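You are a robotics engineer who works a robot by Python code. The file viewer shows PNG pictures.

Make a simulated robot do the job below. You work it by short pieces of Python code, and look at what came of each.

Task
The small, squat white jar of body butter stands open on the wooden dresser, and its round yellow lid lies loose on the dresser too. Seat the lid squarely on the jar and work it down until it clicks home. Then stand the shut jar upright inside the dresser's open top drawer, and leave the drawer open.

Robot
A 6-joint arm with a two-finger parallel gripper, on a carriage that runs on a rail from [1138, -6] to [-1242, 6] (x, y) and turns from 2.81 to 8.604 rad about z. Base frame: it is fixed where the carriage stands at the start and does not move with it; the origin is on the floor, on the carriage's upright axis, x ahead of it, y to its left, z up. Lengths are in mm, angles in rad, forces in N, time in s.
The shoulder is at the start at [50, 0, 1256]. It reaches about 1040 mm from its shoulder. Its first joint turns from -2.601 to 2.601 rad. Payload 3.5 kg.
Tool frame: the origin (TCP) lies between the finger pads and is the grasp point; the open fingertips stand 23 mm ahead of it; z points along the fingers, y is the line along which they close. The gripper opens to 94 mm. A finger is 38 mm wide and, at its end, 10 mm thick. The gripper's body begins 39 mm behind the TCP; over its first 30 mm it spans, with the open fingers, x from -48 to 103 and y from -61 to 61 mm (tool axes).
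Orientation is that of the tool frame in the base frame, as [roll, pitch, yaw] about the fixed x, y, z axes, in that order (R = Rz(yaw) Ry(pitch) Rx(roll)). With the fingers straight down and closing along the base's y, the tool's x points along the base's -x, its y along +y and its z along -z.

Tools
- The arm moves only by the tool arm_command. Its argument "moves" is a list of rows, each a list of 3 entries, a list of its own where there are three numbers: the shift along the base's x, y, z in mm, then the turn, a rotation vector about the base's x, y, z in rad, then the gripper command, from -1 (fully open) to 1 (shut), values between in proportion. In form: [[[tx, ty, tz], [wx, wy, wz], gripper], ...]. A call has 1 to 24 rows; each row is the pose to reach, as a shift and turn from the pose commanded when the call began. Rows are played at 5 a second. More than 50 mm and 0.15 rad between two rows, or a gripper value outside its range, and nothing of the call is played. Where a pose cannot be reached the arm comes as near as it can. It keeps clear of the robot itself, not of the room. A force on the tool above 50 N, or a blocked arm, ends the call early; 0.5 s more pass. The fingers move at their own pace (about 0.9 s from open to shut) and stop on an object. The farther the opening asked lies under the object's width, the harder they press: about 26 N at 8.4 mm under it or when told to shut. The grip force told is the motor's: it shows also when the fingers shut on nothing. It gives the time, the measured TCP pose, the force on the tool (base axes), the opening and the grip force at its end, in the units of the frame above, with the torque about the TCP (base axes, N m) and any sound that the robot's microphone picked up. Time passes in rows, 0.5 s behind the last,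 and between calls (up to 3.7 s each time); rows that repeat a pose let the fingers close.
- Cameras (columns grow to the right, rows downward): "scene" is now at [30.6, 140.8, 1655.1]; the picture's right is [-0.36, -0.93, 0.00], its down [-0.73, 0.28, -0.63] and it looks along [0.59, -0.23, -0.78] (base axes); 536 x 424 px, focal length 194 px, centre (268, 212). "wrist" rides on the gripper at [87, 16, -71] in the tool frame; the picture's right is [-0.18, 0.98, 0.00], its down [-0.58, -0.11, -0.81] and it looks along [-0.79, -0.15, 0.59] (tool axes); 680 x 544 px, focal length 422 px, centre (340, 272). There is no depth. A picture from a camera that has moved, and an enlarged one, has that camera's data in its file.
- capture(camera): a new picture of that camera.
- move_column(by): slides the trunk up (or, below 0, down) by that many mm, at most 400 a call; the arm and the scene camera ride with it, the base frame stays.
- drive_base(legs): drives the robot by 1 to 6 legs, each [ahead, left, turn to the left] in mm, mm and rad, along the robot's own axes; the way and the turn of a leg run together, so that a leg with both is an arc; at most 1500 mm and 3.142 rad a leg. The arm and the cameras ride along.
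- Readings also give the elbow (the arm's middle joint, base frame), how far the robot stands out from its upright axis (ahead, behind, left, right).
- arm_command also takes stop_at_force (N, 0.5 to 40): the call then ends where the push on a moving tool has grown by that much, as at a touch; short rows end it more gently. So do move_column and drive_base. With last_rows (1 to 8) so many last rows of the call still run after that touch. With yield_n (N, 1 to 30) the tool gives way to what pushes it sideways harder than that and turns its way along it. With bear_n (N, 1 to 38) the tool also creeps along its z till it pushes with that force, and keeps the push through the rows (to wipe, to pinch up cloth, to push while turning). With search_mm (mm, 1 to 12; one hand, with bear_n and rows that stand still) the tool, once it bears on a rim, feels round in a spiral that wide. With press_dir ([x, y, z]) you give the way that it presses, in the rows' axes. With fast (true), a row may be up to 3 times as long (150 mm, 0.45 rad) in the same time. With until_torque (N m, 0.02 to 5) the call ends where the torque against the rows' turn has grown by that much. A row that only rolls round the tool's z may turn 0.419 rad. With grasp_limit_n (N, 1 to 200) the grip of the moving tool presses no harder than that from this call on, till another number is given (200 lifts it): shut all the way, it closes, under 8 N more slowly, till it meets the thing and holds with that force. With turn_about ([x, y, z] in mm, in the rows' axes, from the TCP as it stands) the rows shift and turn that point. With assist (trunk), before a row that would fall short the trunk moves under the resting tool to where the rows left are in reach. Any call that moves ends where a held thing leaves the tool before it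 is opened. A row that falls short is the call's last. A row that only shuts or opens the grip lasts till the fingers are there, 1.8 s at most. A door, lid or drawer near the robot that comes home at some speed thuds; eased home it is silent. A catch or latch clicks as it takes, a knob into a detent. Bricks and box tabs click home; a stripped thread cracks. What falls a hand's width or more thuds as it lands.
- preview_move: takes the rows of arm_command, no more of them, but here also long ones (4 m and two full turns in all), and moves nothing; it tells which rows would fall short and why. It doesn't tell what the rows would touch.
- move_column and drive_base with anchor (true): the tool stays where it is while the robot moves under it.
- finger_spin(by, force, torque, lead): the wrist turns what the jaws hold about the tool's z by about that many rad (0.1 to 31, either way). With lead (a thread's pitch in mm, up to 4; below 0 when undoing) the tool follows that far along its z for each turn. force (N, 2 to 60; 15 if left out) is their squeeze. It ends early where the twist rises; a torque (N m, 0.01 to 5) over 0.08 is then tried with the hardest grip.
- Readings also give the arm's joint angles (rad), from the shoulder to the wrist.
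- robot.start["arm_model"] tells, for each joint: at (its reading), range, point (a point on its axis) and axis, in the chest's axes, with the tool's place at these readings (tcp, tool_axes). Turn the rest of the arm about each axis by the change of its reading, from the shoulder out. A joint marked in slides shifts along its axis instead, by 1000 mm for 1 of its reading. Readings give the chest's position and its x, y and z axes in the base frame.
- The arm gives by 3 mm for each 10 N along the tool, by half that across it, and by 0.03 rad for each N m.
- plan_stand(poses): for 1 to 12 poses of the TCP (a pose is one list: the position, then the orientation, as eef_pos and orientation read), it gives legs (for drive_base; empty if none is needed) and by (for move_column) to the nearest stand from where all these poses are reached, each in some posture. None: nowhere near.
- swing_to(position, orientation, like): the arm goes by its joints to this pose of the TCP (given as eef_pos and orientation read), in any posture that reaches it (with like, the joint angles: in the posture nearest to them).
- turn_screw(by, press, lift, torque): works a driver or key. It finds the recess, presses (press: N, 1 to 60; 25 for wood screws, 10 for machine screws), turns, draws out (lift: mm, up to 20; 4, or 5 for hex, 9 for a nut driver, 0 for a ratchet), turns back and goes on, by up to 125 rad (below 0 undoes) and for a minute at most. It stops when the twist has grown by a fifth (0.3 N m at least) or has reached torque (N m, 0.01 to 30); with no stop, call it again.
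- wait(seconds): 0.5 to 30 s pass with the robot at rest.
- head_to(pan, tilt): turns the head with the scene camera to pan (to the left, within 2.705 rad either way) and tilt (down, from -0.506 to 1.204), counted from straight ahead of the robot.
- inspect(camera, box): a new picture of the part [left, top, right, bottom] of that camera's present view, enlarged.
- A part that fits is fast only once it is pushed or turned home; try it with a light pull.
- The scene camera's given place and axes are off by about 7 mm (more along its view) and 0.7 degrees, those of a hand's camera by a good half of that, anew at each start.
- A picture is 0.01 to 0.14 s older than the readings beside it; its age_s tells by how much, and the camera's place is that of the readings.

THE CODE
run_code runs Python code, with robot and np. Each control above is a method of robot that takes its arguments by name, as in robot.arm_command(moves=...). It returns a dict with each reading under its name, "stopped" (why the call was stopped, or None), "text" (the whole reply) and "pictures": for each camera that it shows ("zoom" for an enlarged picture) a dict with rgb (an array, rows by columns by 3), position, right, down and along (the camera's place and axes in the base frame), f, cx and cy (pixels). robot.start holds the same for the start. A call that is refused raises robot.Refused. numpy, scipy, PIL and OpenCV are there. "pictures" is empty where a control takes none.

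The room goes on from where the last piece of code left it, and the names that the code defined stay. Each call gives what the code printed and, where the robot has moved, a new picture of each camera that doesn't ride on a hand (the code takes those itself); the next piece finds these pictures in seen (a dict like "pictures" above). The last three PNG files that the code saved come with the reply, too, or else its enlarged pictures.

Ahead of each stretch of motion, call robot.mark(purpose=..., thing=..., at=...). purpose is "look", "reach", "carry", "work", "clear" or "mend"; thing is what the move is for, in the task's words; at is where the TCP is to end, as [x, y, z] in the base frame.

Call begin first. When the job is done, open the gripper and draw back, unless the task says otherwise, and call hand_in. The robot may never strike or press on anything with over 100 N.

Request:
begin()

```text
The code runs in /workdir/runs/start0.
time: 0.0
eef_pos: [550.7, -28.6, 1084.6]
orientation: [-3.141, -0.001, -3.142]
wrist_force: [-0.1, 0.2, -0.3]
moment: [0.01, -0.05, -0.02]
finger_gap: 93.8
grasp_force: 0.2
joint angles: [0.056, 0.0, 0.051, 0.051, 0.0, -1.571, -0.054]
elbow: [452.2, -18.1, 1254.0]
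trunk travel left (down, up): [-781.0, 189.0]
robot x, y, heading: [2.8, 0.5, -0.002]
stands out: [1349.0, 1452.0, 235.0, 219.0]
chest position: [-0.4, 0.2, 1256.8]
chest axes: [[1.0, 0.0, 0.0], [0.0, 1.0, 0.0], [0.0, 0.0, 1.0]]
head pan, tilt: [-0.368, 0.892]
at 0 s; pictures: scene
```

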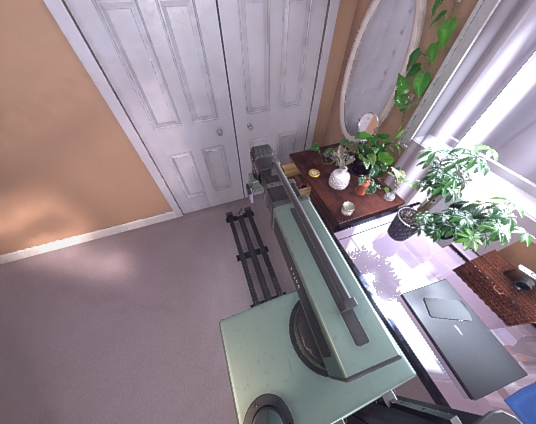

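```python
print(robot.start.keys())
for k,v in robot.start.items():
    if k not in('pictures',): print(k,v)
print({k:v for k,v in robot.start['pictures']['scene'].items() if k!='rgb'})
r=robot.inspect(camera='scene',box=[270,125,410,245])
print(r['text'])
r2=robot.capture(camera='wrist')
from PIL import Image
Image.fromarray(r['pictures']['zoom']['rgb']).save('a.png')
Image.fromarray(r2['pictures']['wrist']['rgb']).save('b.png')
print({k:v for k,v in r['pictures']['zoom'].items() if k!='rgb'})
print({k:v for k,v in r2['pictures']['wrist'].items() if k!='rgb'})
```

```text
dict_keys(['stopped', 'text', 'time', 'eef_pos', 'orientation', 'wrist_force', 'moment', 'finger_gap', 'grasp_force', 'joint angles', 'elbow', 'trunk travel left (down, up)', 'robot x, y, heading', 'stands out', 'chest position', 'chest axes', 'head pan, tilt', 'pictures', 'arm_model'])
stopped None
text time: 0.0
eef_pos: [550.7, -28.6, 1084.6]
orientation: [-3.141, -0.001, -3.142]
wrist_force: [-0.1, 0.2, -0.3]
moment: [0.01, -0.05, -0.02]
finger_gap: 93.8
grasp_force: 0.2
joint angles: [0.056, 0.0, 0.051, 0.051, 0.0, -1.571, -0.054]
elbow: [452.2, -18.1, 1254.0]
trunk travel left (down, up): [-781.0, 189.0]
robot x, y, heading: [2.8, 0.5, -0.002]
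stands out: [1349.0, 1452.0, 235.0, 219.0]
chest position: [-0.4, 0.2, 1256.8]
chest axes: [[1.0, 0.0, 0.0], [0.0, 1.0, 0.0], [0.0, 0.0, 1.0]]
head pan, tilt: [-0.368, 0.892]
time 0.0
eef_pos [550.7, -28.6, 1084.6]
orientation [-3.141, -0.001, -3.142]
wrist_force [-0.1, 0.2, -0.3]
moment [0.01, -0.05, -0.02]
finger_gap 93.8
grasp_force 0.2
joint angles [0.056, 0.0, 0.051, 0.051, 0.0, -1.571, -0.054]
elbow [452.2, -18.1, 1254.0]
trunk travel left (down, up) [-781.0, 189.0]
robot x, y, heading [2.8, 0.5, -0.002]
stands out [1349.0, 1452.0, 235.0, 219.0]
chest position [-0.4, 0.2, 1256.8]
chest axes [[1.0, 0.0, 0.0], [0.0, 1.0, 0.0], [0.0, 0.0, 1.0]]
head pan, tilt [-0.368, 0.892]
arm_model {'at': [0.05498, 0.0, 0.05114, 0.05114, 0.0, -1.5708, -0.05498], 'range': [[-2.56563, 2.56563], [0.0, 0.0], [0.0, 0.24435], [0.0, 0.24435], [-2.86234, 2.86234], [-2.00713, 2.00713], [-3.00197, 3.00197]], 'point': [[50.0, 0.0, -110.0], [50.0, 0.0, 0.0], [380.6, -18.2, 0.0], [451.6, -22.1, 0.0], [451.6, -22.1, 0.0], [551.4, -27.6, 0.0], [551.4, -27.6, -65.0]], 'axis': [[0.0, 0.0, -1.0], [0.0, 0.0, 0.0], [0.9985, -0.055, 0.0], [0.9985, -0.055, 0.0], [0.9985, -0.055, 0.0], [-0.055, -0.9985, 0.0001], [0.0, -0.0001, -1.0]], 'slides': [False, False, True, True, False, False, False], 'tcp': [551.4, -27.6, -172.0], 'tool_axes': [[-1.0, 0.0, 0.0], [0.0, 1.0, -0.0001], [0.0, -0.0001, -1.0]]}
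{'position': array([  30.6,  140.8, 1655.1]), 'right': array([-0.36 , -0.933,  0.   ]), 'down': array([-0.7264,  0.2803, -0.6275]), 'along': array([ 0.5854, -0.2259, -0.7786]), 'f': 193.6, 'cx': 268.0, 'cy': 212.0, 'age_s': 0.02}
3.53 times; it has an f, cx and cy of its own
{'position': array([  30.6,  140.8, 1655.1]), 'right': array([-0.36 , -0.933,  0.   ]), 'down': array([-0.7264,  0.2803, -0.6275]), 'along': array([ 0.5854, -0.2259, -0.7786]), 'f': 683.9, 'cx': 13.6, 'cy': 307.4, 'age_s': 0.02}
{'position': array([ 464.1,  -12. , 1155.7]), 'right': array([1.845e-01, 9.828e-01, 2.000e-04]), 'down': array([ 0.5805, -0.1092,  0.8069]), 'along': array([ 0.7931, -0.1488, -0.5906]), 'f': 422.5, 'cx': 340.0, 'cy': 272.0, 'age_s': 0.04}
at 0 s; pictures: a.png, b.png
```

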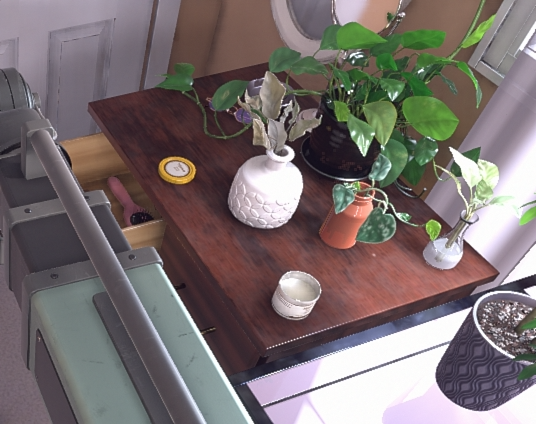

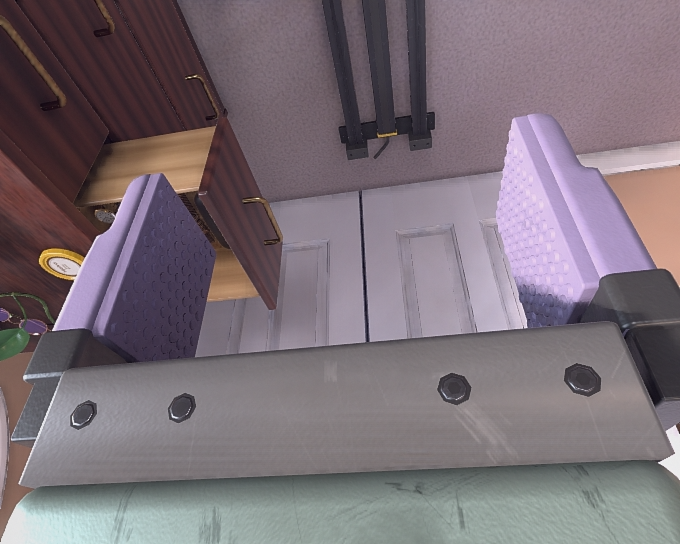

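```python
from PIL import Image
import cv2
from scipy.spatial.transform import Rotation as Rot
def ray(p,u,v):
    d=np.array(p['along'])+np.array(p['right'])*(u-p['cx'])/p['f']+np.array(p['down'])*(v-p['cy'])/p['f']
    return np.array(p['position'],float), d/np.linalg.norm(d)
def onz(p,u,v,z):
    o,d=ray(p,u,v); return o+d*(z-o[2])/d[2]
def proj(p,X):
    d=np.array(X,float)-p['position']; z=d@p['along']
    return np.stack([p['cx']+p['f']*(d@p['right'])/z, p['cy']+p['f']*(d@p['down'])/z],-1)
def tri(*rs):
    A=np.zeros((3,3));b=np.zeros(3)
    for o,d in rs:
        M=np.eye(3)-np.outer(d,d);A+=M;b+=M@o
    X=np.linalg.solve(A,b)
    return X,[float(np.linalg.norm((np.eye(3)-np.outer(d,d))@(X-o))) for o,d in rs]
def zoom(cam,box,name=None):
    p=robot.inspect(camera=cam,box=box)['pictures']['zoom']
    if name: Image.fromarray(p['rgb']).save(name)
    return p
def save(p,name,s=1):
    im=Image.fromarray(p['rgb'])
    if s!=1: im=im.resize((int(im.width*s),int(im.height*s)),Image.LANCZOS)
    im.save(name)
np.set_printoptions(precision=3,suppress=True)
S0=r['pictures']['zoom'];W0=r2['pictures']['wrist']
print(tri(ray(S0,177,169),ray(W0,63,265)))
Z1=zoom('scene',[330,193,366,223],'a.png')
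Z2=zoom('scene',[275,152,335,202],'b.png')
Z3=zoom('wrist',[20,130,290,330],'c.png')
```

```text
(array([ 941.942, -576.416,  727.972]), [6.015289989408234, 6.015289989408345])
at 0 s; pictures: a.png, b.png, c.png
```

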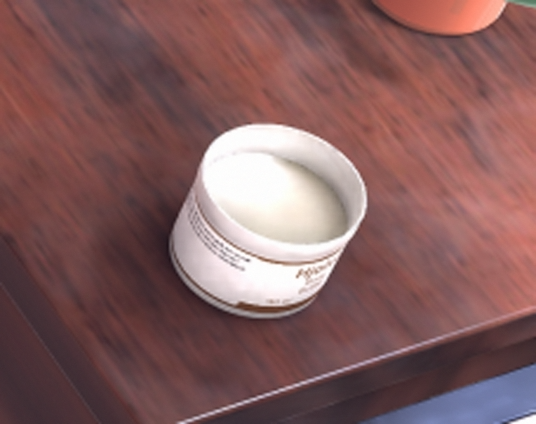

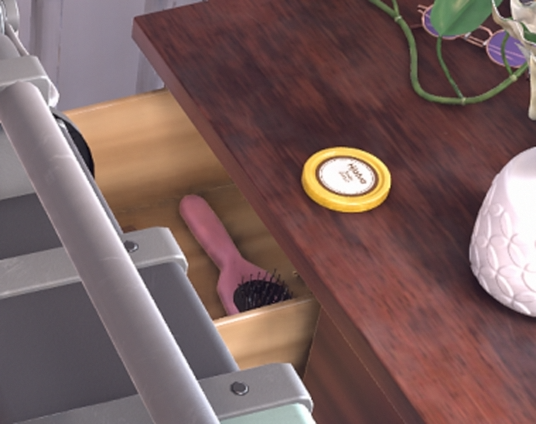

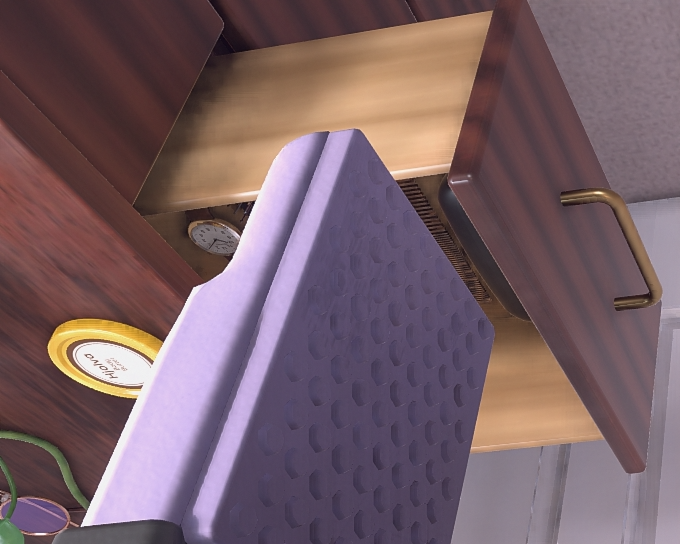

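```python
print('lid',tri(ray(Z2,347,175),ray(Z3,114,364)))
print('drawer side top at carcass',tri(ray(Z2,318,298),ray(Z3,140,214)))
for z in (730,780,830):
    print(z,'lid',onz(Z2,347,175,z+12),'jar base',onz(Z1,250,255,z),'corners',onz(S0,88,103,z),onz(S0,265,350,z),onz(S0,499,273,z),'vase',onz(S0,260,205,z))
print('door',onz(W0,360,190,0),'rail end',onz(W0,388,150,0))
S=robot.start['pictures']['scene']
print('door',onz(S,183,213,0),onz(S,243,200,0),'rail end',onz(S,240,214,0))
print('desk edge',[onz(S,*q,740) for q in [(340,245),(400,340),(440,410)]])
Z4=zoom('scene',[268,170,536,424],'a.png')
Z5=zoom('scene',[220,120,320,220],'b.png')
```

```text
lid (array([ 952.642, -584.216,  720.7  ]), [4.768759565509442, 4.768759565509397])
drawer side top at carcass (array([ 859.26 , -509.975,  682.46 ]), [4.475173157748795, 4.475173157749162])
730 lid [ 938.081 -569.213  742.   ] jar base [ 558.526 -583.029  730.   ] corners [1225.35  -502.754  730.   ] [ 491.989 -483.043  730.   ] [ 484.368 -976.446  730.   ] vase [ 793.305 -675.354  730.   ]
780 lid [ 888.388 -530.334  792.   ] jar base [ 529.992 -543.907  780.   ] corners [1160.775 -467.971  780.   ] [ 467.052 -449.325  780.   ] [ 459.843 -916.061  780.   ] vase [ 752.083 -631.243  780.   ]
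830 lid [ 838.696 -491.455  842.   ] jar base [ 501.459 -504.785  830.   ] corners [1096.201 -433.188  830.   ] [ 442.115 -415.608  830.   ] [ 435.317 -855.675  830.   ] vase [ 710.86  -587.131  830.   ]
door [1530.048 -137.412    0.   ] rail end [1371.227  -19.876    0.   ]
door [1596.502  532.815    0.   ] [1545.2   -133.952    0.   ] rail end [1358.677  -44.86     0.   ]
desk edge [array([ 369.229, -401.821,  740.   ]), array([ -76.99 , -378.072,  740.   ]), array([-276.94 , -354.088,  740.   ])]
at 0 s; pictures: a.png, b.png
```

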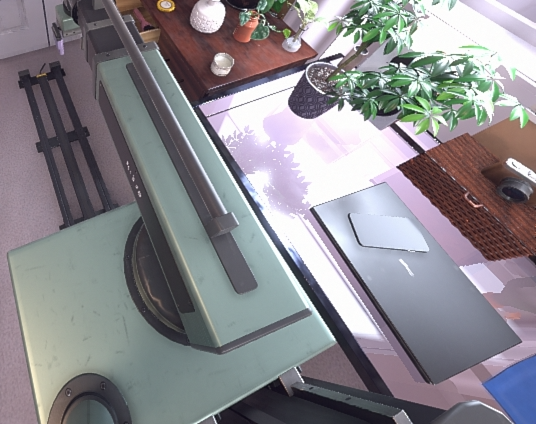

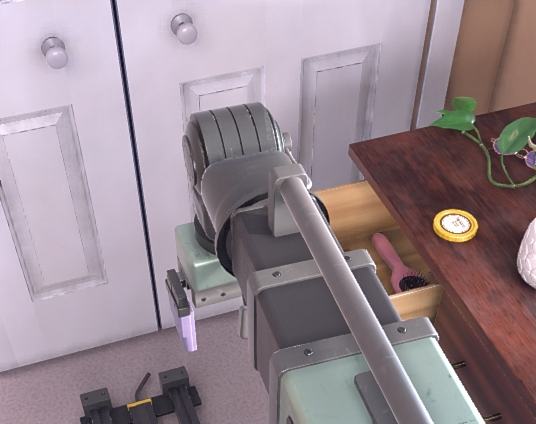

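```python
print('drawer front',onz(W0,204,194,690),onz(W0,272,309,690),'handle',onz(W0,262,198,620))
robot.mark(purpose='reach',thing='yellow lid',at=[945,-580,730])
d=robot.drive_base(legs=[[520,0,0]])
print(d['text'])
S1=robot.capture(camera='scene')['pictures']['scene']
print({k:v for k,v in S1.items() if k!='rgb'})
def zat(cam,p,X,w,name=None):
    u,v=proj(p,X); H,Wd=p['rgb'].shape[:2]; h=w*H/Wd
    l=int(round(min(max(u-w/2,0),Wd-w))); t=int(round(min(max(v-h/2,0),H-h)))
    return zoom(cam,[l,t,l+int(w),t+int(round(h))],name)
J1=zat('scene',S1,[558,-583,755],40,'a.png')
L1=zat('scene',S1,[945,-580,730],60,'b.png')
A1=zat('scene',S1,[830,-600,730],190,'c.png')
```

```text
drawer front [ 858.595 -292.187  690.   ] [1193.36  -295.504  690.   ] handle [ 945.204 -239.694  620.   ]
time: 3.3
eef_pos: [1076.6, -32.4, 1082.7]
orientation: [-3.141, -0.001, 3.14]
wrist_force: [-1.1, 0.5, -0.2]
moment: [-0.02, -0.02, 0.01]
finger_gap: 93.8
grasp_force: 0.1
joint angles: [0.056, 0.0, 0.051, 0.051, 0.0, -1.571, -0.054]
elbow: [975.9, -24.1, 1255.2]
trunk travel left (down, up): [-781.0, 189.0]
robot x, y, heading: [525.4, -6.6, 0.001]
stands out: [824.0, 1977.0, 235.0, 218.0]
chest position: [524.3, -2.1, 1256.3]
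chest axes: [[1.0, -0.0015, -0.0003], [0.0015, 1.0, 0.0], [0.0003, 0.0, 1.0]]
head pan, tilt: [-0.368, 0.892]
{'position': array([ 555.5,  137.6, 1655. ]), 'right': array([-0.361, -0.932,  0.   ]), 'down': array([-0.726,  0.281, -0.627]), 'along': array([ 0.585, -0.227, -0.779]), 'f': 193.6, 'cx': 268.0, 'cy': 212.0, 'age_s': 0.031}
at 3 s; pictures: scene, a.png, b.png, c.png
```

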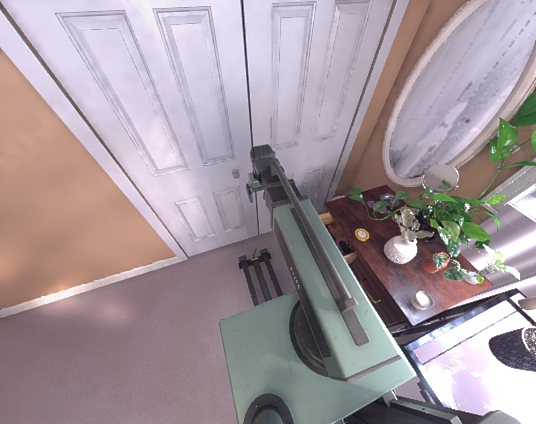

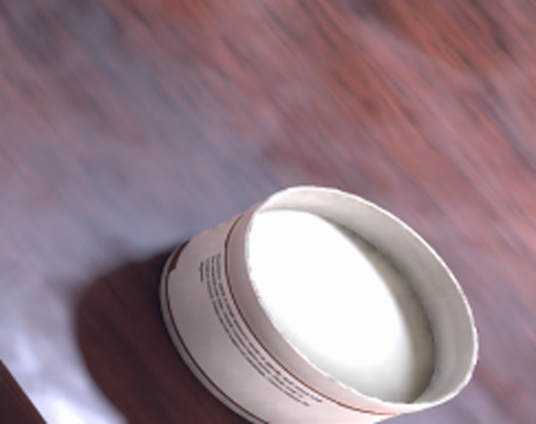

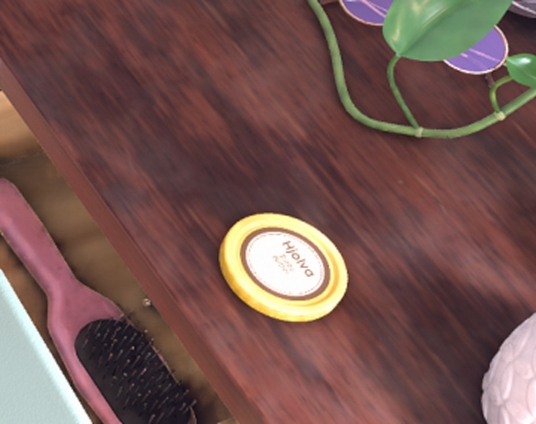

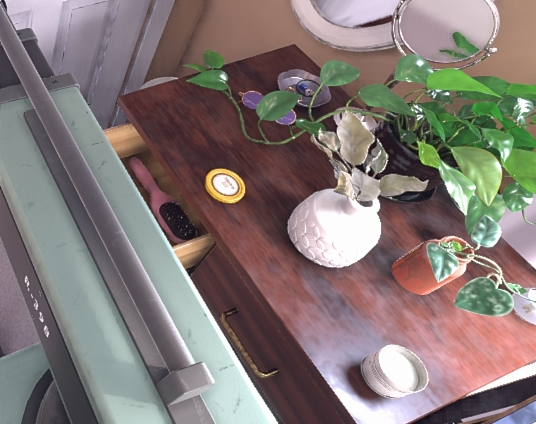

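```python
print('lid',tri(ray(Z2,347,175),ray(L1,286,263)))
print('jar rim',tri(ray(Z1,284,186),ray(J1,360,296)))
print('corner',tri(ray(Z2,134,17),ray(A1,118,97)))
print('corner back',onz(A1,296,44,745))
W1=robot.capture(camera='wrist')['pictures']['wrist'];save(W1,'a.png')
J1b=zoom('scene',[402,284,442,316],'b.png')
print({k:v for k,v in J1b.items() if k!='rgb'})
```

```text
lid (array([ 887.99 , -526.346,  789.8  ]), [4.500247497786458, 4.500247497786612])
jar rim (array([ 527.341, -536.384,  825.687]), [4.383356394778572, 4.383356394778818])
corner (array([1154.432, -460.568,  782.779]), [6.014301510272748, 6.014301510272674])
corner back [1170.729 -970.553  745.   ]
{'position': array([ 555.5,  137.6, 1655. ]), 'right': array([-0.361, -0.932,  0.   ]), 'down': array([-0.726,  0.281, -0.627]), 'along': array([ 0.585, -0.227, -0.779]), 'f': 2564.6, 'cx': -1772.5, 'cy': -954.0, 'age_s': 0.031}
at 3 s; pictures: a.png, b.png
```

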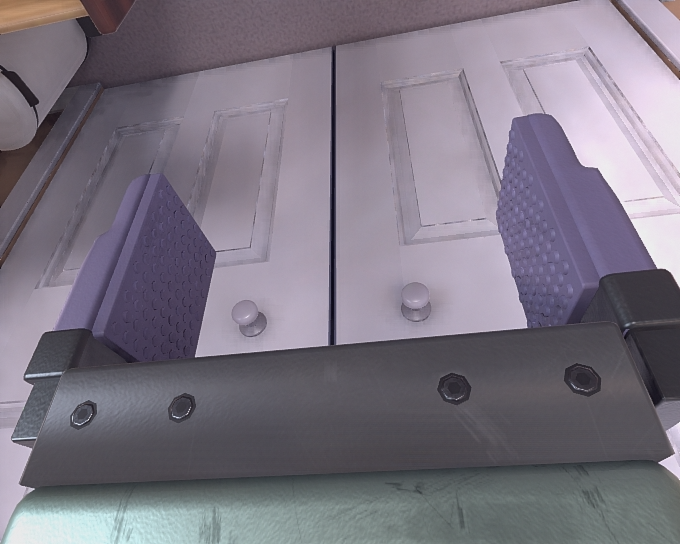

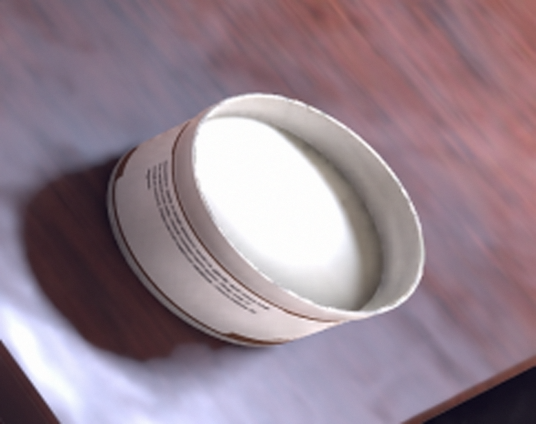

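```python
st=d
def Rof(o): return Rot.from_euler('xyz',o)
def Rdown(yaw):  # yaw 0: tool x along base -x
    return Rot.from_euler('z',yaw)*Rot.from_matrix(np.diag([-1.,1,-1]))
p0=np.array(st['eef_pos']);R0=Rof(st['orientation'])
for tgt in ([905,-430,930],[888,-526,800],[905,-430,1082]):
    w=(Rdown(-np.pi/2)*R0.inv()).as_rotvec()
    print(robot.preview_move(moves=[[list(np.array(tgt)-p0),list(w),-1]])['text'])
print(robot.plan_stand(poses=[[888,-526,800]+list(Rdown(-np.pi/2).as_euler('xyz')),[527,-536,850]+list(Rdown(-np.pi/2).as_euler('xyz'))]))
```

```text
would fall short: row 1 (row 1: the arm can't take that pose from this posture; short by 455.0 mm and 1.553 rad; no clear posture reaches the last pose from here; with assist the robot looks for a place from which the rows are in reach)
would fall short: row 1 (row 1: the arm can't take that pose from this posture; short by 596.0 mm and 1.553 rad; no clear posture reaches the last pose from here; with assist the robot looks for a place from which the rows are in reach)
every row is in reach
{'stopped': None, 'text': 'legs: None\nby: None', 'legs': None, 'by': None, 'pictures': {}}
at 3 s; pictures: scene
```

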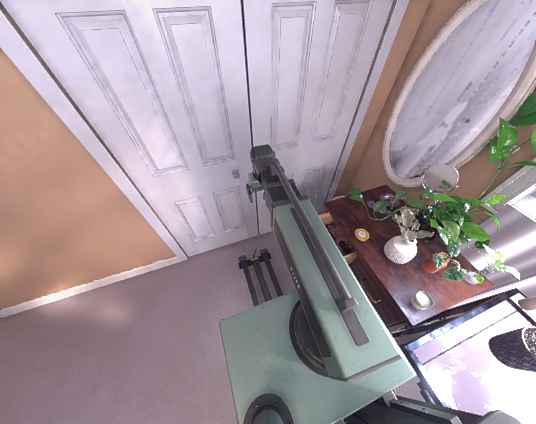

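```python
for dz in (-10,-20,-30,-40,-50,-60,-80,-100,20,40,60,80):
    print(dz,robot.preview_move(moves=[[[-170,-400,dz],list(w),-1]])['text'])
print(robot.preview_move(moves=[[[0,0,-10*i],[0,0,0],-1] for i in range(1,20)])['text'])
print(robot.plan_stand(poses=[[888,-526,800]+list(Rdown(-np.pi/2).as_euler('xyz'))]))
print(robot.plan_stand(poses=[[527,-536,850]+list(Rdown(-np.pi/2).as_euler('xyz'))]))
print(robot.plan_stand(poses=[[1000,-370,680]+list(Rdown(0).as_euler('xyz'))]))
```

```text
-10 would fall short: row 1 (row 1: the arm can't take that pose from this posture; short by 327.0 mm and 1.169 rad; no clear posture reaches the last pose from here; with assist the robot looks for a place from which the rows are in reach)
-20 would fall short: row 1 (row 1: the arm can't take that pose from this posture; short by 366.0 mm and 1.326 rad; no clear posture reaches the last pose from here; with assist the robot looks for a place from which the rows are in reach)
-30 would fall short: row 1 (row 1: the arm can't take that pose from this posture; short by 396.0 mm and 1.431 rad; no clear posture reaches the last pose from here; with assist the robot looks for a place from which the rows are in reach)
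-40 would fall short: row 1 (row 1: the arm can't take that pose from this posture; short by 407.0 mm and 1.466 rad; no clear posture reaches the last pose from here; with assist the robot looks for a place from which the rows are in reach)
-50 would fall short: row 1 (row 1: the arm can't take that pose from this posture; short by 418.0 mm and 1.501 rad; the last pose is in reach with the trunk moved by -50.0 mm; with assist the robot looks for a place from which the rows are in reach)
-60 would fall short: row 1 (row 1: the arm can't take that pose from this posture; short by 419.0 mm and 1.501 rad; no clear posture reaches the last pose from here; with assist the robot looks for a place from which the rows are in reach)
-80 would fall short: row 1 (row 1: the arm can't take that pose from this posture; short by 432.0 mm and 1.536 rad; no clear posture reaches the last pose from here; with assist the robot looks for a place from which the rows are in reach)
-100 would fall short: row 1 (row 1: the arm can't take that pose from this posture; short by 436.0 mm and 1.536 rad; the last pose is in reach with the trunk moved by -100.0 mm; with assist the robot looks for a place from which the rows are in reach)
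20 would fall short: row 1 (row 1: the arm can't take that pose from this posture; short by 406.0 mm and 1.466 rad; no clear posture reaches the last pose from here; with assist the robot looks for a place from which the rows are in reach)
40 would fall short: row 1 (row 1: the arm can't take that pose from this posture; short by 417.0 mm and 1.501 rad; no clear posture reaches the last pose from here; with assist the robot looks for a place from which the rows are in reach)
60 would fall short: row 1 (row 1: the arm can't take that pose from this posture; short by 429.0 mm and 1.536 rad; no clear posture reaches the last pose from here; with assist the robot looks for a place from which the rows are in reach)
80 would fall short: row 1 (row 1: the arm can't take that pose from this posture; short by 432.0 mm and 1.536 rad; no clear posture reaches the last pose from here; with assist the robot looks for a place from which the rows are in reach)
would fall short: row 1, 2, 3, 4, 5, 6, 7, 8, 9, 10, 11, 12, 13, 14, 15, 16, 17, 18, 19 (row 1: the arm can't take that pose from this posture; short by 10.0 mm and 0.0 rad; no clear posture reaches the last pose from here; with assist the robot looks for a place from which the rows are in reach)
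{'stopped': None, 'text': 'legs: None\nby: None', 'legs': None, 'by': None, 'pictures': {}}
{'stopped': None, 'text': 'legs: None\nby: None', 'legs': None, 'by': None, 'pictures': {}}
{'stopped': None, 'text': 'legs: None\nby: None', 'legs': None, 'by': None, 'pictures': {}}
at 3 s; pictures: scene
```

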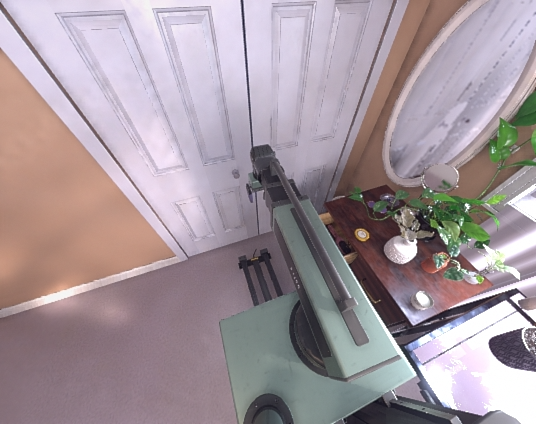

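```python
def ease(n,k=0.25):
    t=(np.arange(n)+0.5)/n; v=np.minimum(1,np.minimum(t,1-t)/k); s=np.cumsum(v); return s/s[-1]
def level(dx,dy,dyaw,g,vmax=40,wmax=0.14,g0=None,**kw):
    n=1
    while True:
        s=ease(n); m=np.diff(np.r_[0,s]).max()
        if m*np.hypot(dx,dy)<=vmax and m*abs(dyaw)<=wmax: break
        n+=1
    rows=[[[float(dx*a),float(dy*a),0.],[0.,0.,float(dyaw*a)],float(g if g0 is None else g0+(g-g0)*a)] for a in s]
    return robot.arm_command(moves=rows,**kw)
def brief(d):
    print({k:d.get(k) for k in ('stopped','time','eef_pos','orientation','wrist_force','moment','finger_gap','grasp_force','joint angles','chest position')})
robot.mark(purpose='reach',thing='yellow lid',at=[888,-526,805])
d=level(950-1076,-230+31,-np.pi/2,-1)
print(d['text'])
W2=robot.capture(camera='wrist')['pictures']['wrist'];save(W2,'a.png',1.5); dW2=d
print({k:v for k,v in W2.items() if k!='rgb'})
```

```text
time: 7.0
eef_pos: [950.2, -231.6, 1084.9]
orientation: [-3.141, -0.005, 1.571]
wrist_force: [1.1, -0.1, -0.2]
moment: [-0.01, 0.0, 0.03]
finger_gap: 93.8
grasp_force: 0.0
joint angles: [0.545, 0.0, 0.019, 0.019, 0.003, -1.574, 1.025]
elbow: [865.5, -178.4, 1254.9]
joints allow a turn about the tool's z of: [1.92, -4.014]
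trunk travel left (down, up): [-781.0, 189.0]
robot x, y, heading: [525.9, -6.6, 0.001]
stands out: [824.0, 1977.0, 235.0, 279.0]
chest position: [524.4, -2.1, 1256.3]
chest axes: [[1.0, -0.0015, 0.0], [0.0015, 1.0, 0.0], [0.0, 0.0, 1.0]]
head pan, tilt: [-0.368, 0.892]
{'position': array([ 966.5, -144.5, 1155.6]), 'right': array([ 0.983, -0.185, -0.003]), 'down': array([-0.108, -0.585,  0.804]), 'along': array([-0.15 , -0.789, -0.595]), 'f': 422.5, 'cx': 340.0, 'cy': 272.0, 'age_s': 0.016}
at 7 s; pictures: scene, a.png
```

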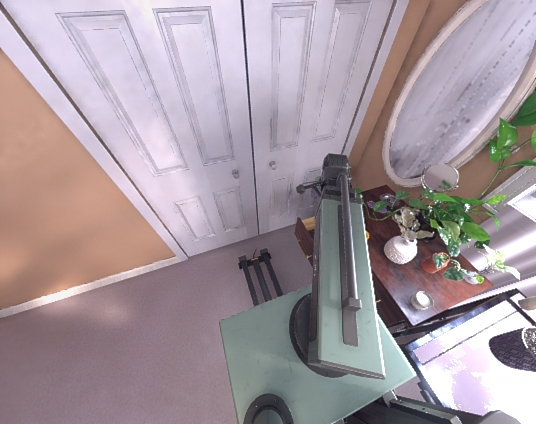

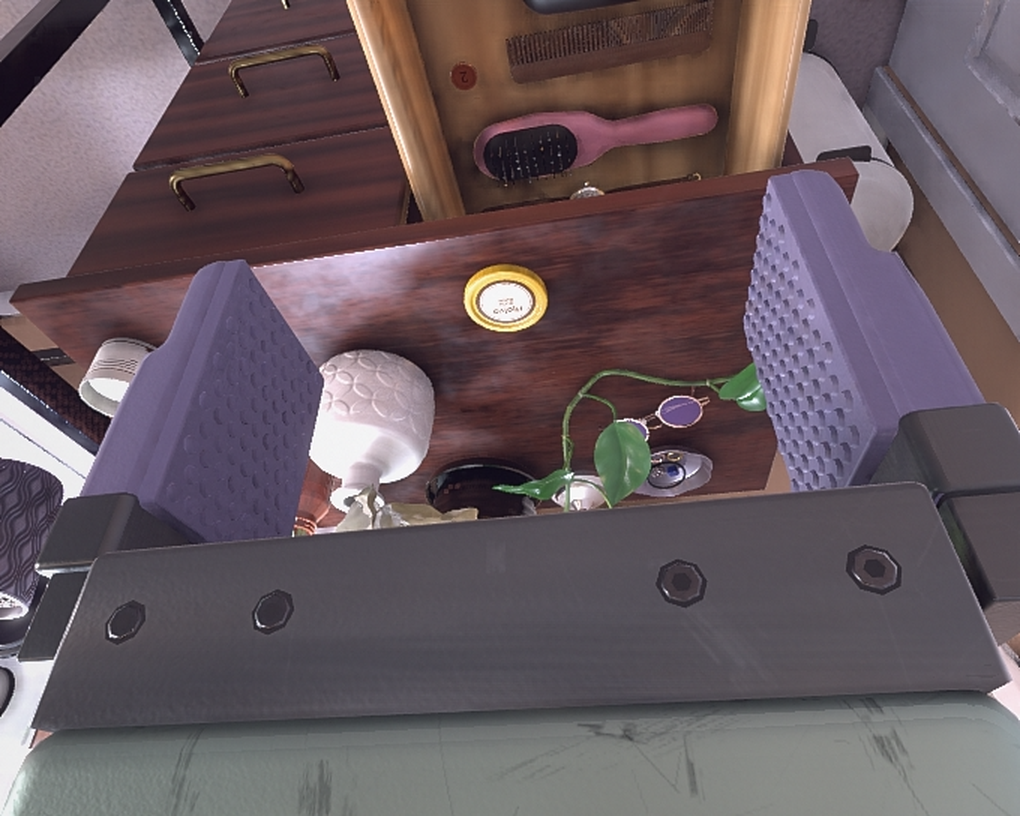

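```python
L2=zoom('wrist',[280,153,394,244],'a.png')
D2=zoom('wrist',[225,0,560,268],'b.png')
K2=zoom('wrist',[0,170,160,298],'c.png')
print('lid w-w',tri(ray(Z3,114,364),ray(W2,505.5/1.5,303/1.5)))
print('lid w-s',tri(ray(Z2,347,175),ray(W2,505.5/1.5,303/1.5)),tri(ray(L1,286,263),ray(W2,505.5/1.5,303/1.5)))
```

```text
lid w-w (array([ 891.735, -515.203,  768.25 ]), [2.2831002747166815, 2.2831002747166633])
lid w-s (array([ 893.539, -524.995,  775.545]), [14.447017821496612, 14.44701782149658]) (array([ 892.623, -529.36 ,  763.352]), [9.41338460481513, 9.413384604815107])
at 7 s; pictures: a.png, b.png, c.png
```

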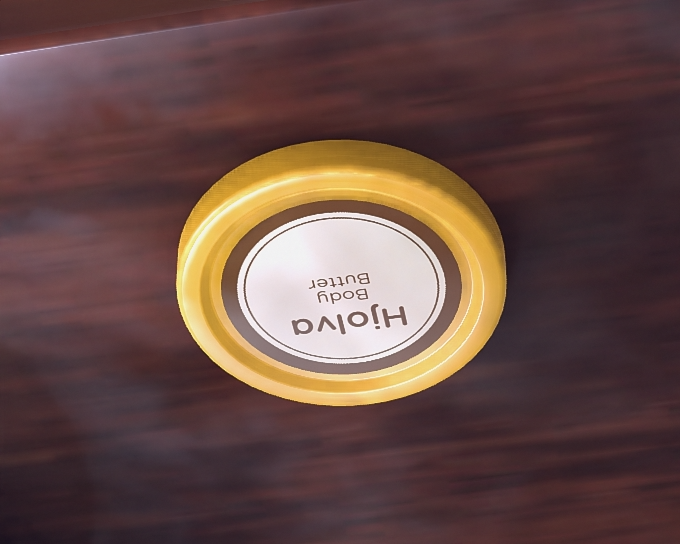

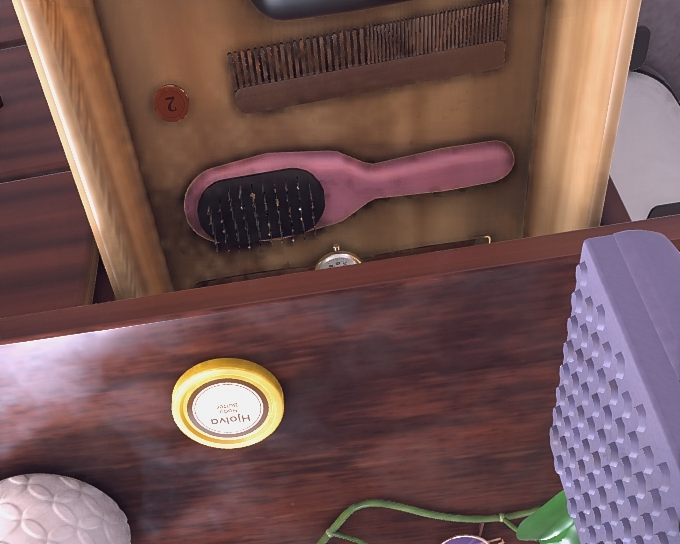

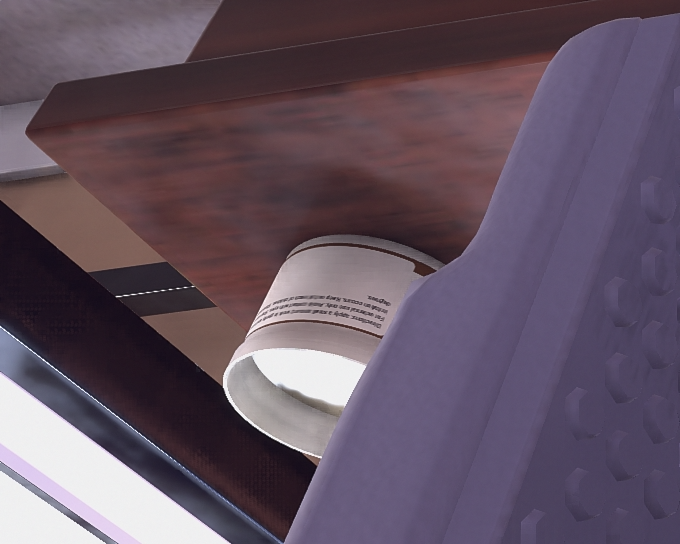

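```python
from scipy.optimize import least_squares
S2=seen['scene']
F2=zoom('scene',[280,205,350,260],'a.png')
def axes(p): 
    M=np.array([p['right'],p['down'],p['along']],float).T
    U,_,Vt=np.linalg.svd(M); return U@Vt
def corr(p,e):
    M=axes(p); q=dict(p); q['position']=np.array(p['position'],float)+M@e[:3]
    M2=M@Rot.from_rotvec(e[3:]).as_matrix(); q['right'],q['down'],q['along']=M2.T; return q
obs=[('lid','s',Z2,347,175),('lid','s',L1,286,263),('lid','w',Z3,114,364),('lid','w',L2,341.5,290),
('c1','s',S0,265,350),('c1','w',K2,27,131),
('c2','s',Z2,134,17),('c2','s',A1,118,97),('c2','w',W2,858/1.5,174/1.5),
('k1','s',Z5,57,55),('k1','w',W1,414,295),('k2','s',Z5,186,32),('k2','w',W1,245,312),
('db','w',W0,360,190),('db','w',W1,333,46),
('jar','s',Z1,284,186),('jar','s',J1,360,296)]
def BA(obs,verbose=True):
    names=sorted({o[0] for o in obs})
    X0=np.concatenate([tri(*[ray(o[2],o[3],o[4]) for o in obs if o[0]==n])[0] for n in names])
    def res(x):
        E={'s':x[:6],'w':x[6:12]};r=[x[:3]/[7,7,12],x[3:6]/0.012,x[6:9]/[4,4,6],x[9:12]/0.007]
        for n,c,p,u,v in obs:
            X=x[12+3*names.index(n):][:3]; o,dd=ray(corr(p,E[c]),u,v); e=(X-o)-dd*((X-o)@dd)
            r.append(e/np.hypot(0.8,0.002*np.linalg.norm(X-o)))
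        return np.concatenate(r)
    s=least_squares(res,np.r_[np.zeros(12),X0]); C=np.linalg.inv(s.jac.T@s.jac); sd=np.sqrt(np.diag(C))
    print('cost',s.cost,'scene',s.x[:6],'wrist',s.x[6:12],sd[6:12])
    for i,n in enumerate(names): print(n,s.x[12+3*i:][:3],sd[12+3*i:][:3])
    return s.x[:6],s.x[6:12],{n:s.x[12+3*i:][:3] for i,n in enumerate(names)}
es,ew,P=BA(obs)
zl=P['lid'][2]
print('lid dia',np.linalg.norm(onz(corr(L2,ew),177,280,zl-2)-onz(corr(L2,ew),507,280,zl-2)))
```

```text
cost 3.061081444457531 scene [-2.236  0.319 13.67  -0.013 -0.007 -0.011] wrist [ 0.731  1.473 -0.264 -0.002  0.003  0.003] [3.381 3.679 4.157 0.006 0.004 0.004]
c1 [ 473.796 -443.837  758.79 ] [3.391 2.514 5.99 ]
c2 [1161.518 -448.798  757.415] [ 6.911  6.06  11.083]
db [1531.499 -130.534    6.726] [ 8.336  5.901 16.251]
jar [ 534.277 -531.674  809.168] [4.882 5.888 8.683]
k1 [1479.277   -3.427  845.407] [40.913  3.355 25.649]
k2 [1498.331 -252.544  832.613] [28.268 12.448 18.983]
lid [ 894.871 -515.932  768.654] [3.023 2.591 6.766]
lid dia 69.9215702072659
at 7 s; pictures: a.png
```

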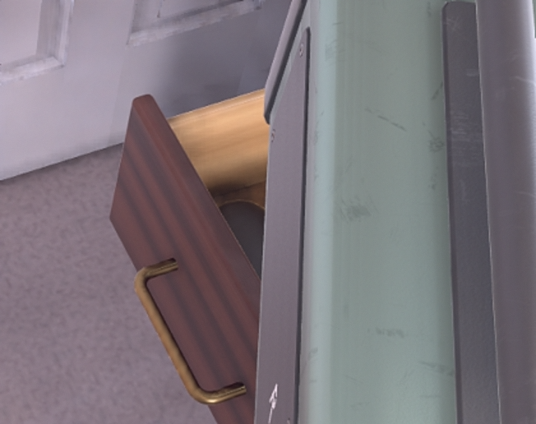

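```python
obs+= [('crown','s',L1,147,302),('crown','s',Z2,295,273),('crown','w',D2,336,248),
('ft2','s',F2,136,97),('ft2','w',Z3,645,470)]
es,ew,P=BA(obs)
def ortho(p,z,x0,x1,y0,y1,s=2.5,grid=50):
    xs=np.arange(x0,x1,1/s);ys=np.arange(y1,y0,-1/s)
    X,Y=np.meshgrid(xs,ys);uv=proj(p,np.stack([X,Y,np.full_like(X,z)],-1)).astype(np.float32)
    im=cv2.remap(p['rgb'],uv[...,0],uv[...,1],cv2.INTER_CUBIC)
    for x in range(int(np.ceil(x0/grid))*grid,x1,grid):
        c=int((x-x0)*s);cv2.line(im,(c,0),(c,im.shape[0]),(0,255,255),1);cv2.putText(im,str(x),(c+2,12),0,0.45,(255,255,0),1)
    for y in range(int(np.ceil(y0/grid))*grid,y1,grid):
        c=int((y1-y)*s);cv2.line(im,(0,c),(im.shape[1],c),(0,255,255),1);cv2.putText(im,str(y),(2,c-2),0,0.45,(255,255,0),1)
    return im
zf=P['crown'][2]-5
Image.fromarray(ortho(corr(D2,ew),zf,780,1180,-560,-220)).save('a.png')
Image.fromarray(ortho(corr(Z3,ew),zf,780,1180,-560,-220)).save('b.png')
zt=P['ft2'][2]
for u,v in [(450,182),(470,180),(625,470),(645,470)]: print(onz(corr(Z3,ew),u,v,zt))
Image.fromarray(ortho(corr(D2,ew),zt-15,780,1180,-560,-220)).save('c.png')
```

```text
cost 3.3491545363014876 scene [-2.624 -0.093 11.937 -0.013 -0.007 -0.01 ] wrist [ 0.077  1.293  0.082 -0.003  0.003  0.003] [3.219 3.639 4.092 0.006 0.004 0.004]
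c1 [ 473.125 -443.67   758.874] [3.125 2.483 5.847]
c2 [1159.729 -447.954  759.192] [ 6.218  5.864 10.594]
crown [ 972.438 -544.843  579.74 ] [3.183 4.272 9.579]
db [1532.234 -131.677    8.137] [ 8.24   5.345 15.971]
ft2 [1135.5   -262.529  731.437] [7.054 3.555 9.639]
jar [ 533.037 -530.701  810.133] [4.252 5.633 8.535]
k1 [1487.629   -4.307  840.708] [38.938  2.973 24.332]
k2 [1493.393 -251.255  836.004] [26.899 12.119 18.172]
lid [ 893.954 -515.639  769.426] [2.571 2.507 6.521]
[ 826.361 -273.917  731.437]
[ 827.028 -262.669  731.437]
[1132.395 -277.142  731.437]
[1135.347 -262.037  731.437]
at 7 s; pictures: a.png, b.png, c.png
```

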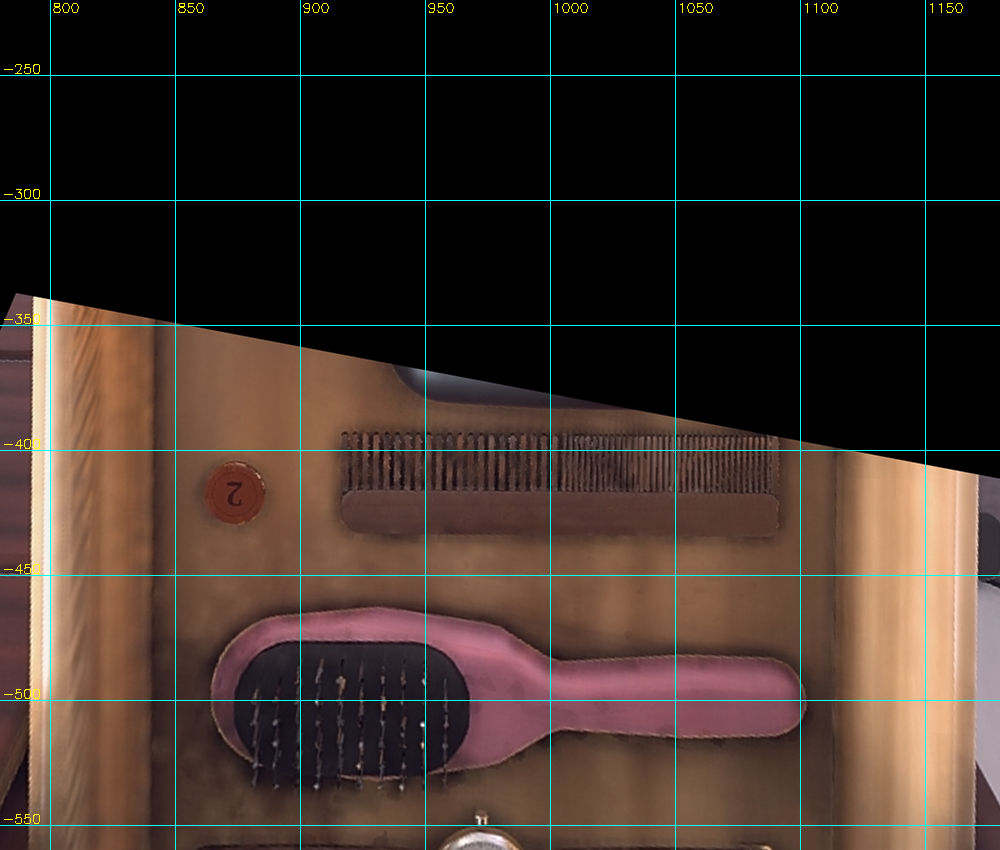

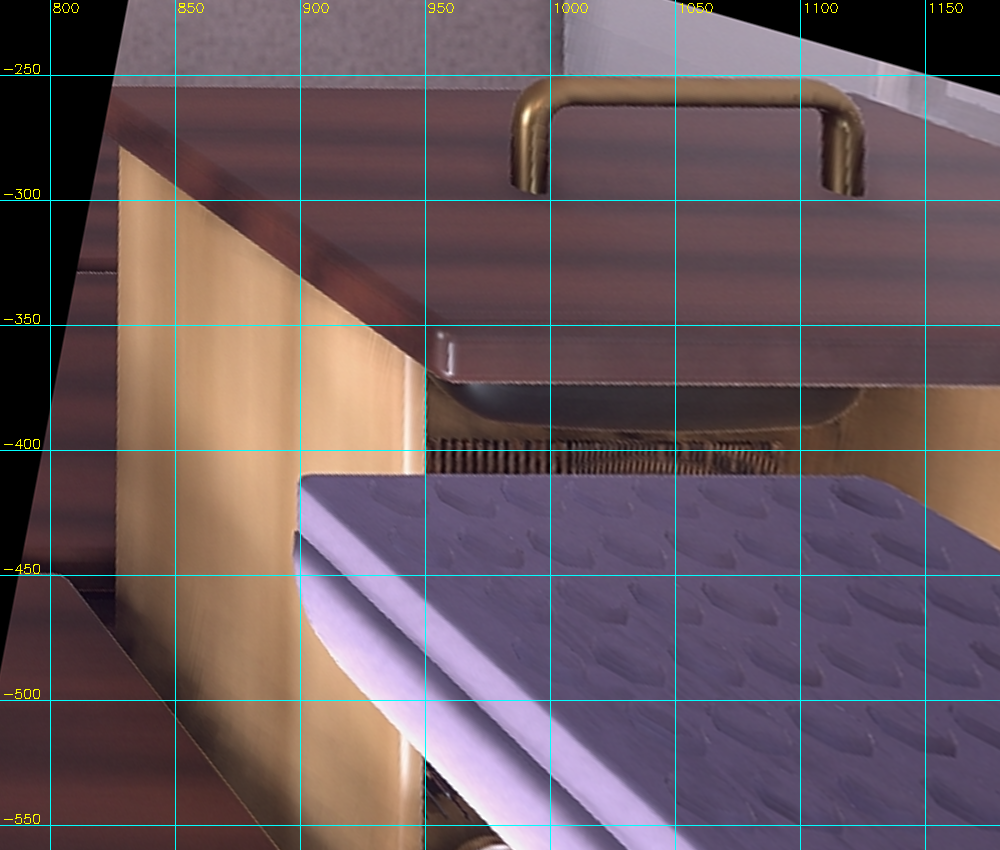

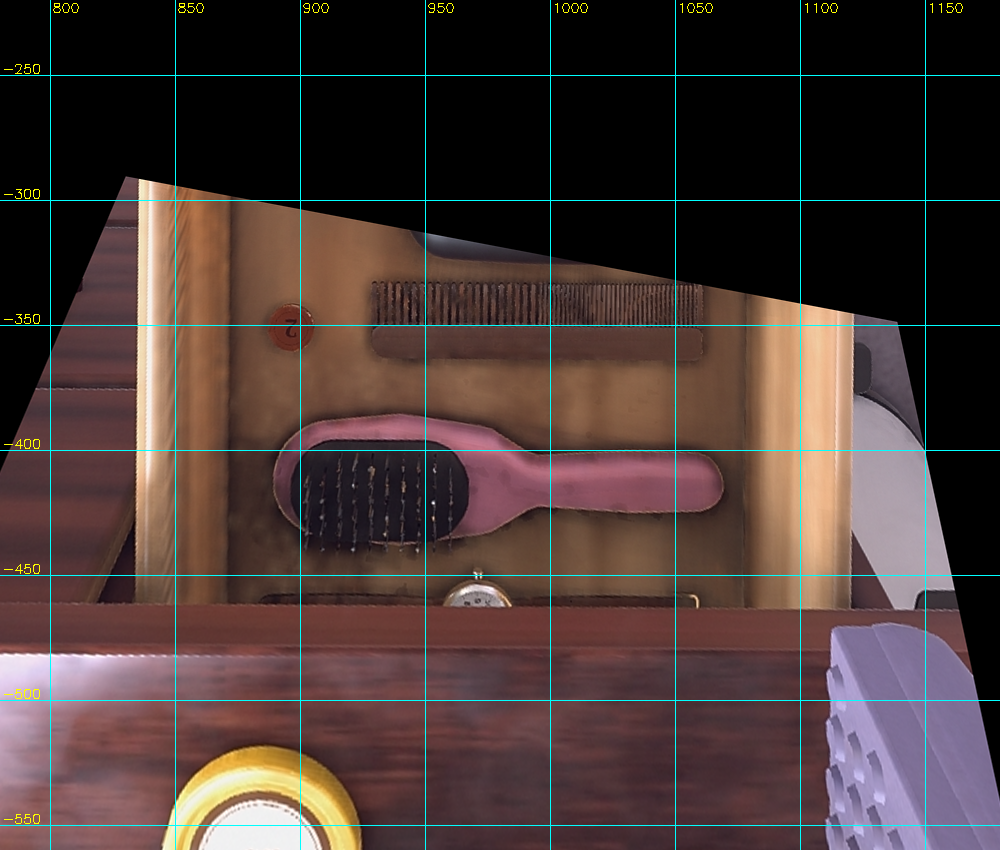

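```python
print('vase mouth',tri(ray(corr(S0,es),281,153),ray(corr(W2,ew),357/1.5,493/1.5)))
print('vase belly',tri(ray(corr(S0,es),265,192),ray(corr(A1,es),334,228),ray(corr(W2,ew),371/1.5,415/1.5)))
print('vase r',onz(corr(W2,ew),434/1.5,410/1.5,820))
print('vine',[onz(corr(W2,ew),u/1.5,v/1.5,762) for u,v in[(570,410),(600,373),(700,383)]])
def wristcam(pos,yaw):
    R=Rdown(yaw).as_matrix(); Rw=Rof(dW2['orientation']).as_matrix()
    q=dict(W2); q['position']=np.array(pos)+R@np.array([87,16,-71.])
    for k in('right','down','along'): q[k]=R@Rw.T@W2[k]
    return q
pts=np.array([[860,-300,578],[930,-300,578],[895,-345,578],[930,-345,578],[930,-385,578],[860,-385,578],[894,-516,769]])
for pos,yaw in [([945,-310,830],-2.7),([960,-310,830],-2.7),([970,-310,830],-2.7),([960,-310,830],-2.5),([975,-330,830],-2.7)]:
    c=wristcam(pos,yaw);print(pos,yaw,c['position'],proj(c,pts).round().tolist())
```

```text
vase mouth (array([ 745.186, -605.739,  890.201]), [3.684917561932825, 3.684917561932896])
vase belly (array([ 745.203, -606.123,  804.229]), [1.336991737506164, 2.0674460316906647, 2.2206322566352577])
vase r [ 814.722 -585.313  820.   ]
vine [array([ 929.553, -687.978,  762.   ]), array([ 965.108, -632.334,  762.   ]), array([1062.065, -666.722,  762.   ])]
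[945, -310, 830] -2.7 [1030.492 -287.283  901.   ] [[301.0, 64.0], [320.0, -40.0], [370.0, 33.0], [386.0, -20.0], [442.0, -3.0], [404.0, 90.0], [682.0, 283.0]]
[960, -310, 830] -2.7 [1045.492 -287.283  901.   ] [[297.0, 82.0], [315.0, -15.0], [364.0, 53.0], [379.0, 4.0], [432.0, 20.0], [397.0, 106.0], [659.0, 297.0]]
[970, -310, 830] -2.7 [1055.492 -287.283  901.   ] [[295.0, 93.0], [312.0, 1.0], [360.0, 66.0], [374.0, 19.0], [426.0, 34.0], [393.0, 116.0], [645.0, 306.0]]
[960, -310, 830] -2.5 [1039.275 -270.751  901.   ] [[273.0, 71.0], [308.0, -21.0], [345.0, 56.0], [367.0, 11.0], [415.0, 37.0], [368.0, 114.0], [585.0, 326.0]]
[975, -330, 830] -2.7 [1060.492 -307.283  901.   ] [[270.0, 93.0], [282.0, 1.0], [334.0, 66.0], [345.0, 19.0], [398.0, 34.0], [369.0, 116.0], [610.0, 306.0]]
at 7 s; pictures: none, as the robot has not moved
```

```python
robot.mark(purpose='reach',thing='yellow lid',at=[894,-516,784])
d=robot.move_column(by=-250); brief(d)
if not d['stopped']:
    W3=robot.capture(camera='wrist')['pictures']['wrist'];dW3=d
    L3=zat('wrist',W3,[894,-516,765],114,'a.png')
    d=level(15,-89,-2.7+np.pi/2,-1); print(d['text'])
    W4=robot.capture(camera='wrist')['pictures']['wrist'];save(W4,'b.png',1.5);dW4=d
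    save(W3,'c.png',1.5)
```

```text
{'stopped': None, 'time': 10.2, 'eef_pos': [949.4, -230.5, 833.2], 'orientation': [-3.141, -0.005, 1.571], 'wrist_force': [-0.3, 0.0, -0.8], 'moment': [0.0, 0.02, 0.0], 'finger_gap': 93.8, 'grasp_force': 0.0, 'joint angles': [0.545, 0.0, 0.019, 0.019, 0.003, -1.574, 1.026], 'chest position': [525.5, -3.8, 1006.3]}
time: 12.8
eef_pos: [965.2, -319.0, 834.3]
orientation: [-3.138, 0.0, 0.442]
wrist_force: [-0.3, 0.3, -0.1]
moment: [0.01, 0.0, -0.05]
finger_gap: 93.8
grasp_force: 0.0
joint angles: [0.681, 0.0, 0.051, 0.051, 0.002, -1.571, 2.018]
elbow: [887.9, -258.3, 1006.9]
joints allow a turn about the tool's z of: [0.873, -4.887]
trunk travel left (down, up): [-531.0, 439.0]
robot x, y, heading: [525.9, -6.6, 0.001]
stands out: [824.0, 1977.0, 235.0, 380.0]
chest position: [525.5, -3.8, 1006.7]
chest axes: [[1.0, -0.0015, 0.0], [0.0015, 1.0, 0.0], [0.0, 0.0, 1.0]]
head pan, tilt: [-0.368, 0.892]
at 13 s; pictures: scene, a.png, b.png, c.png
```

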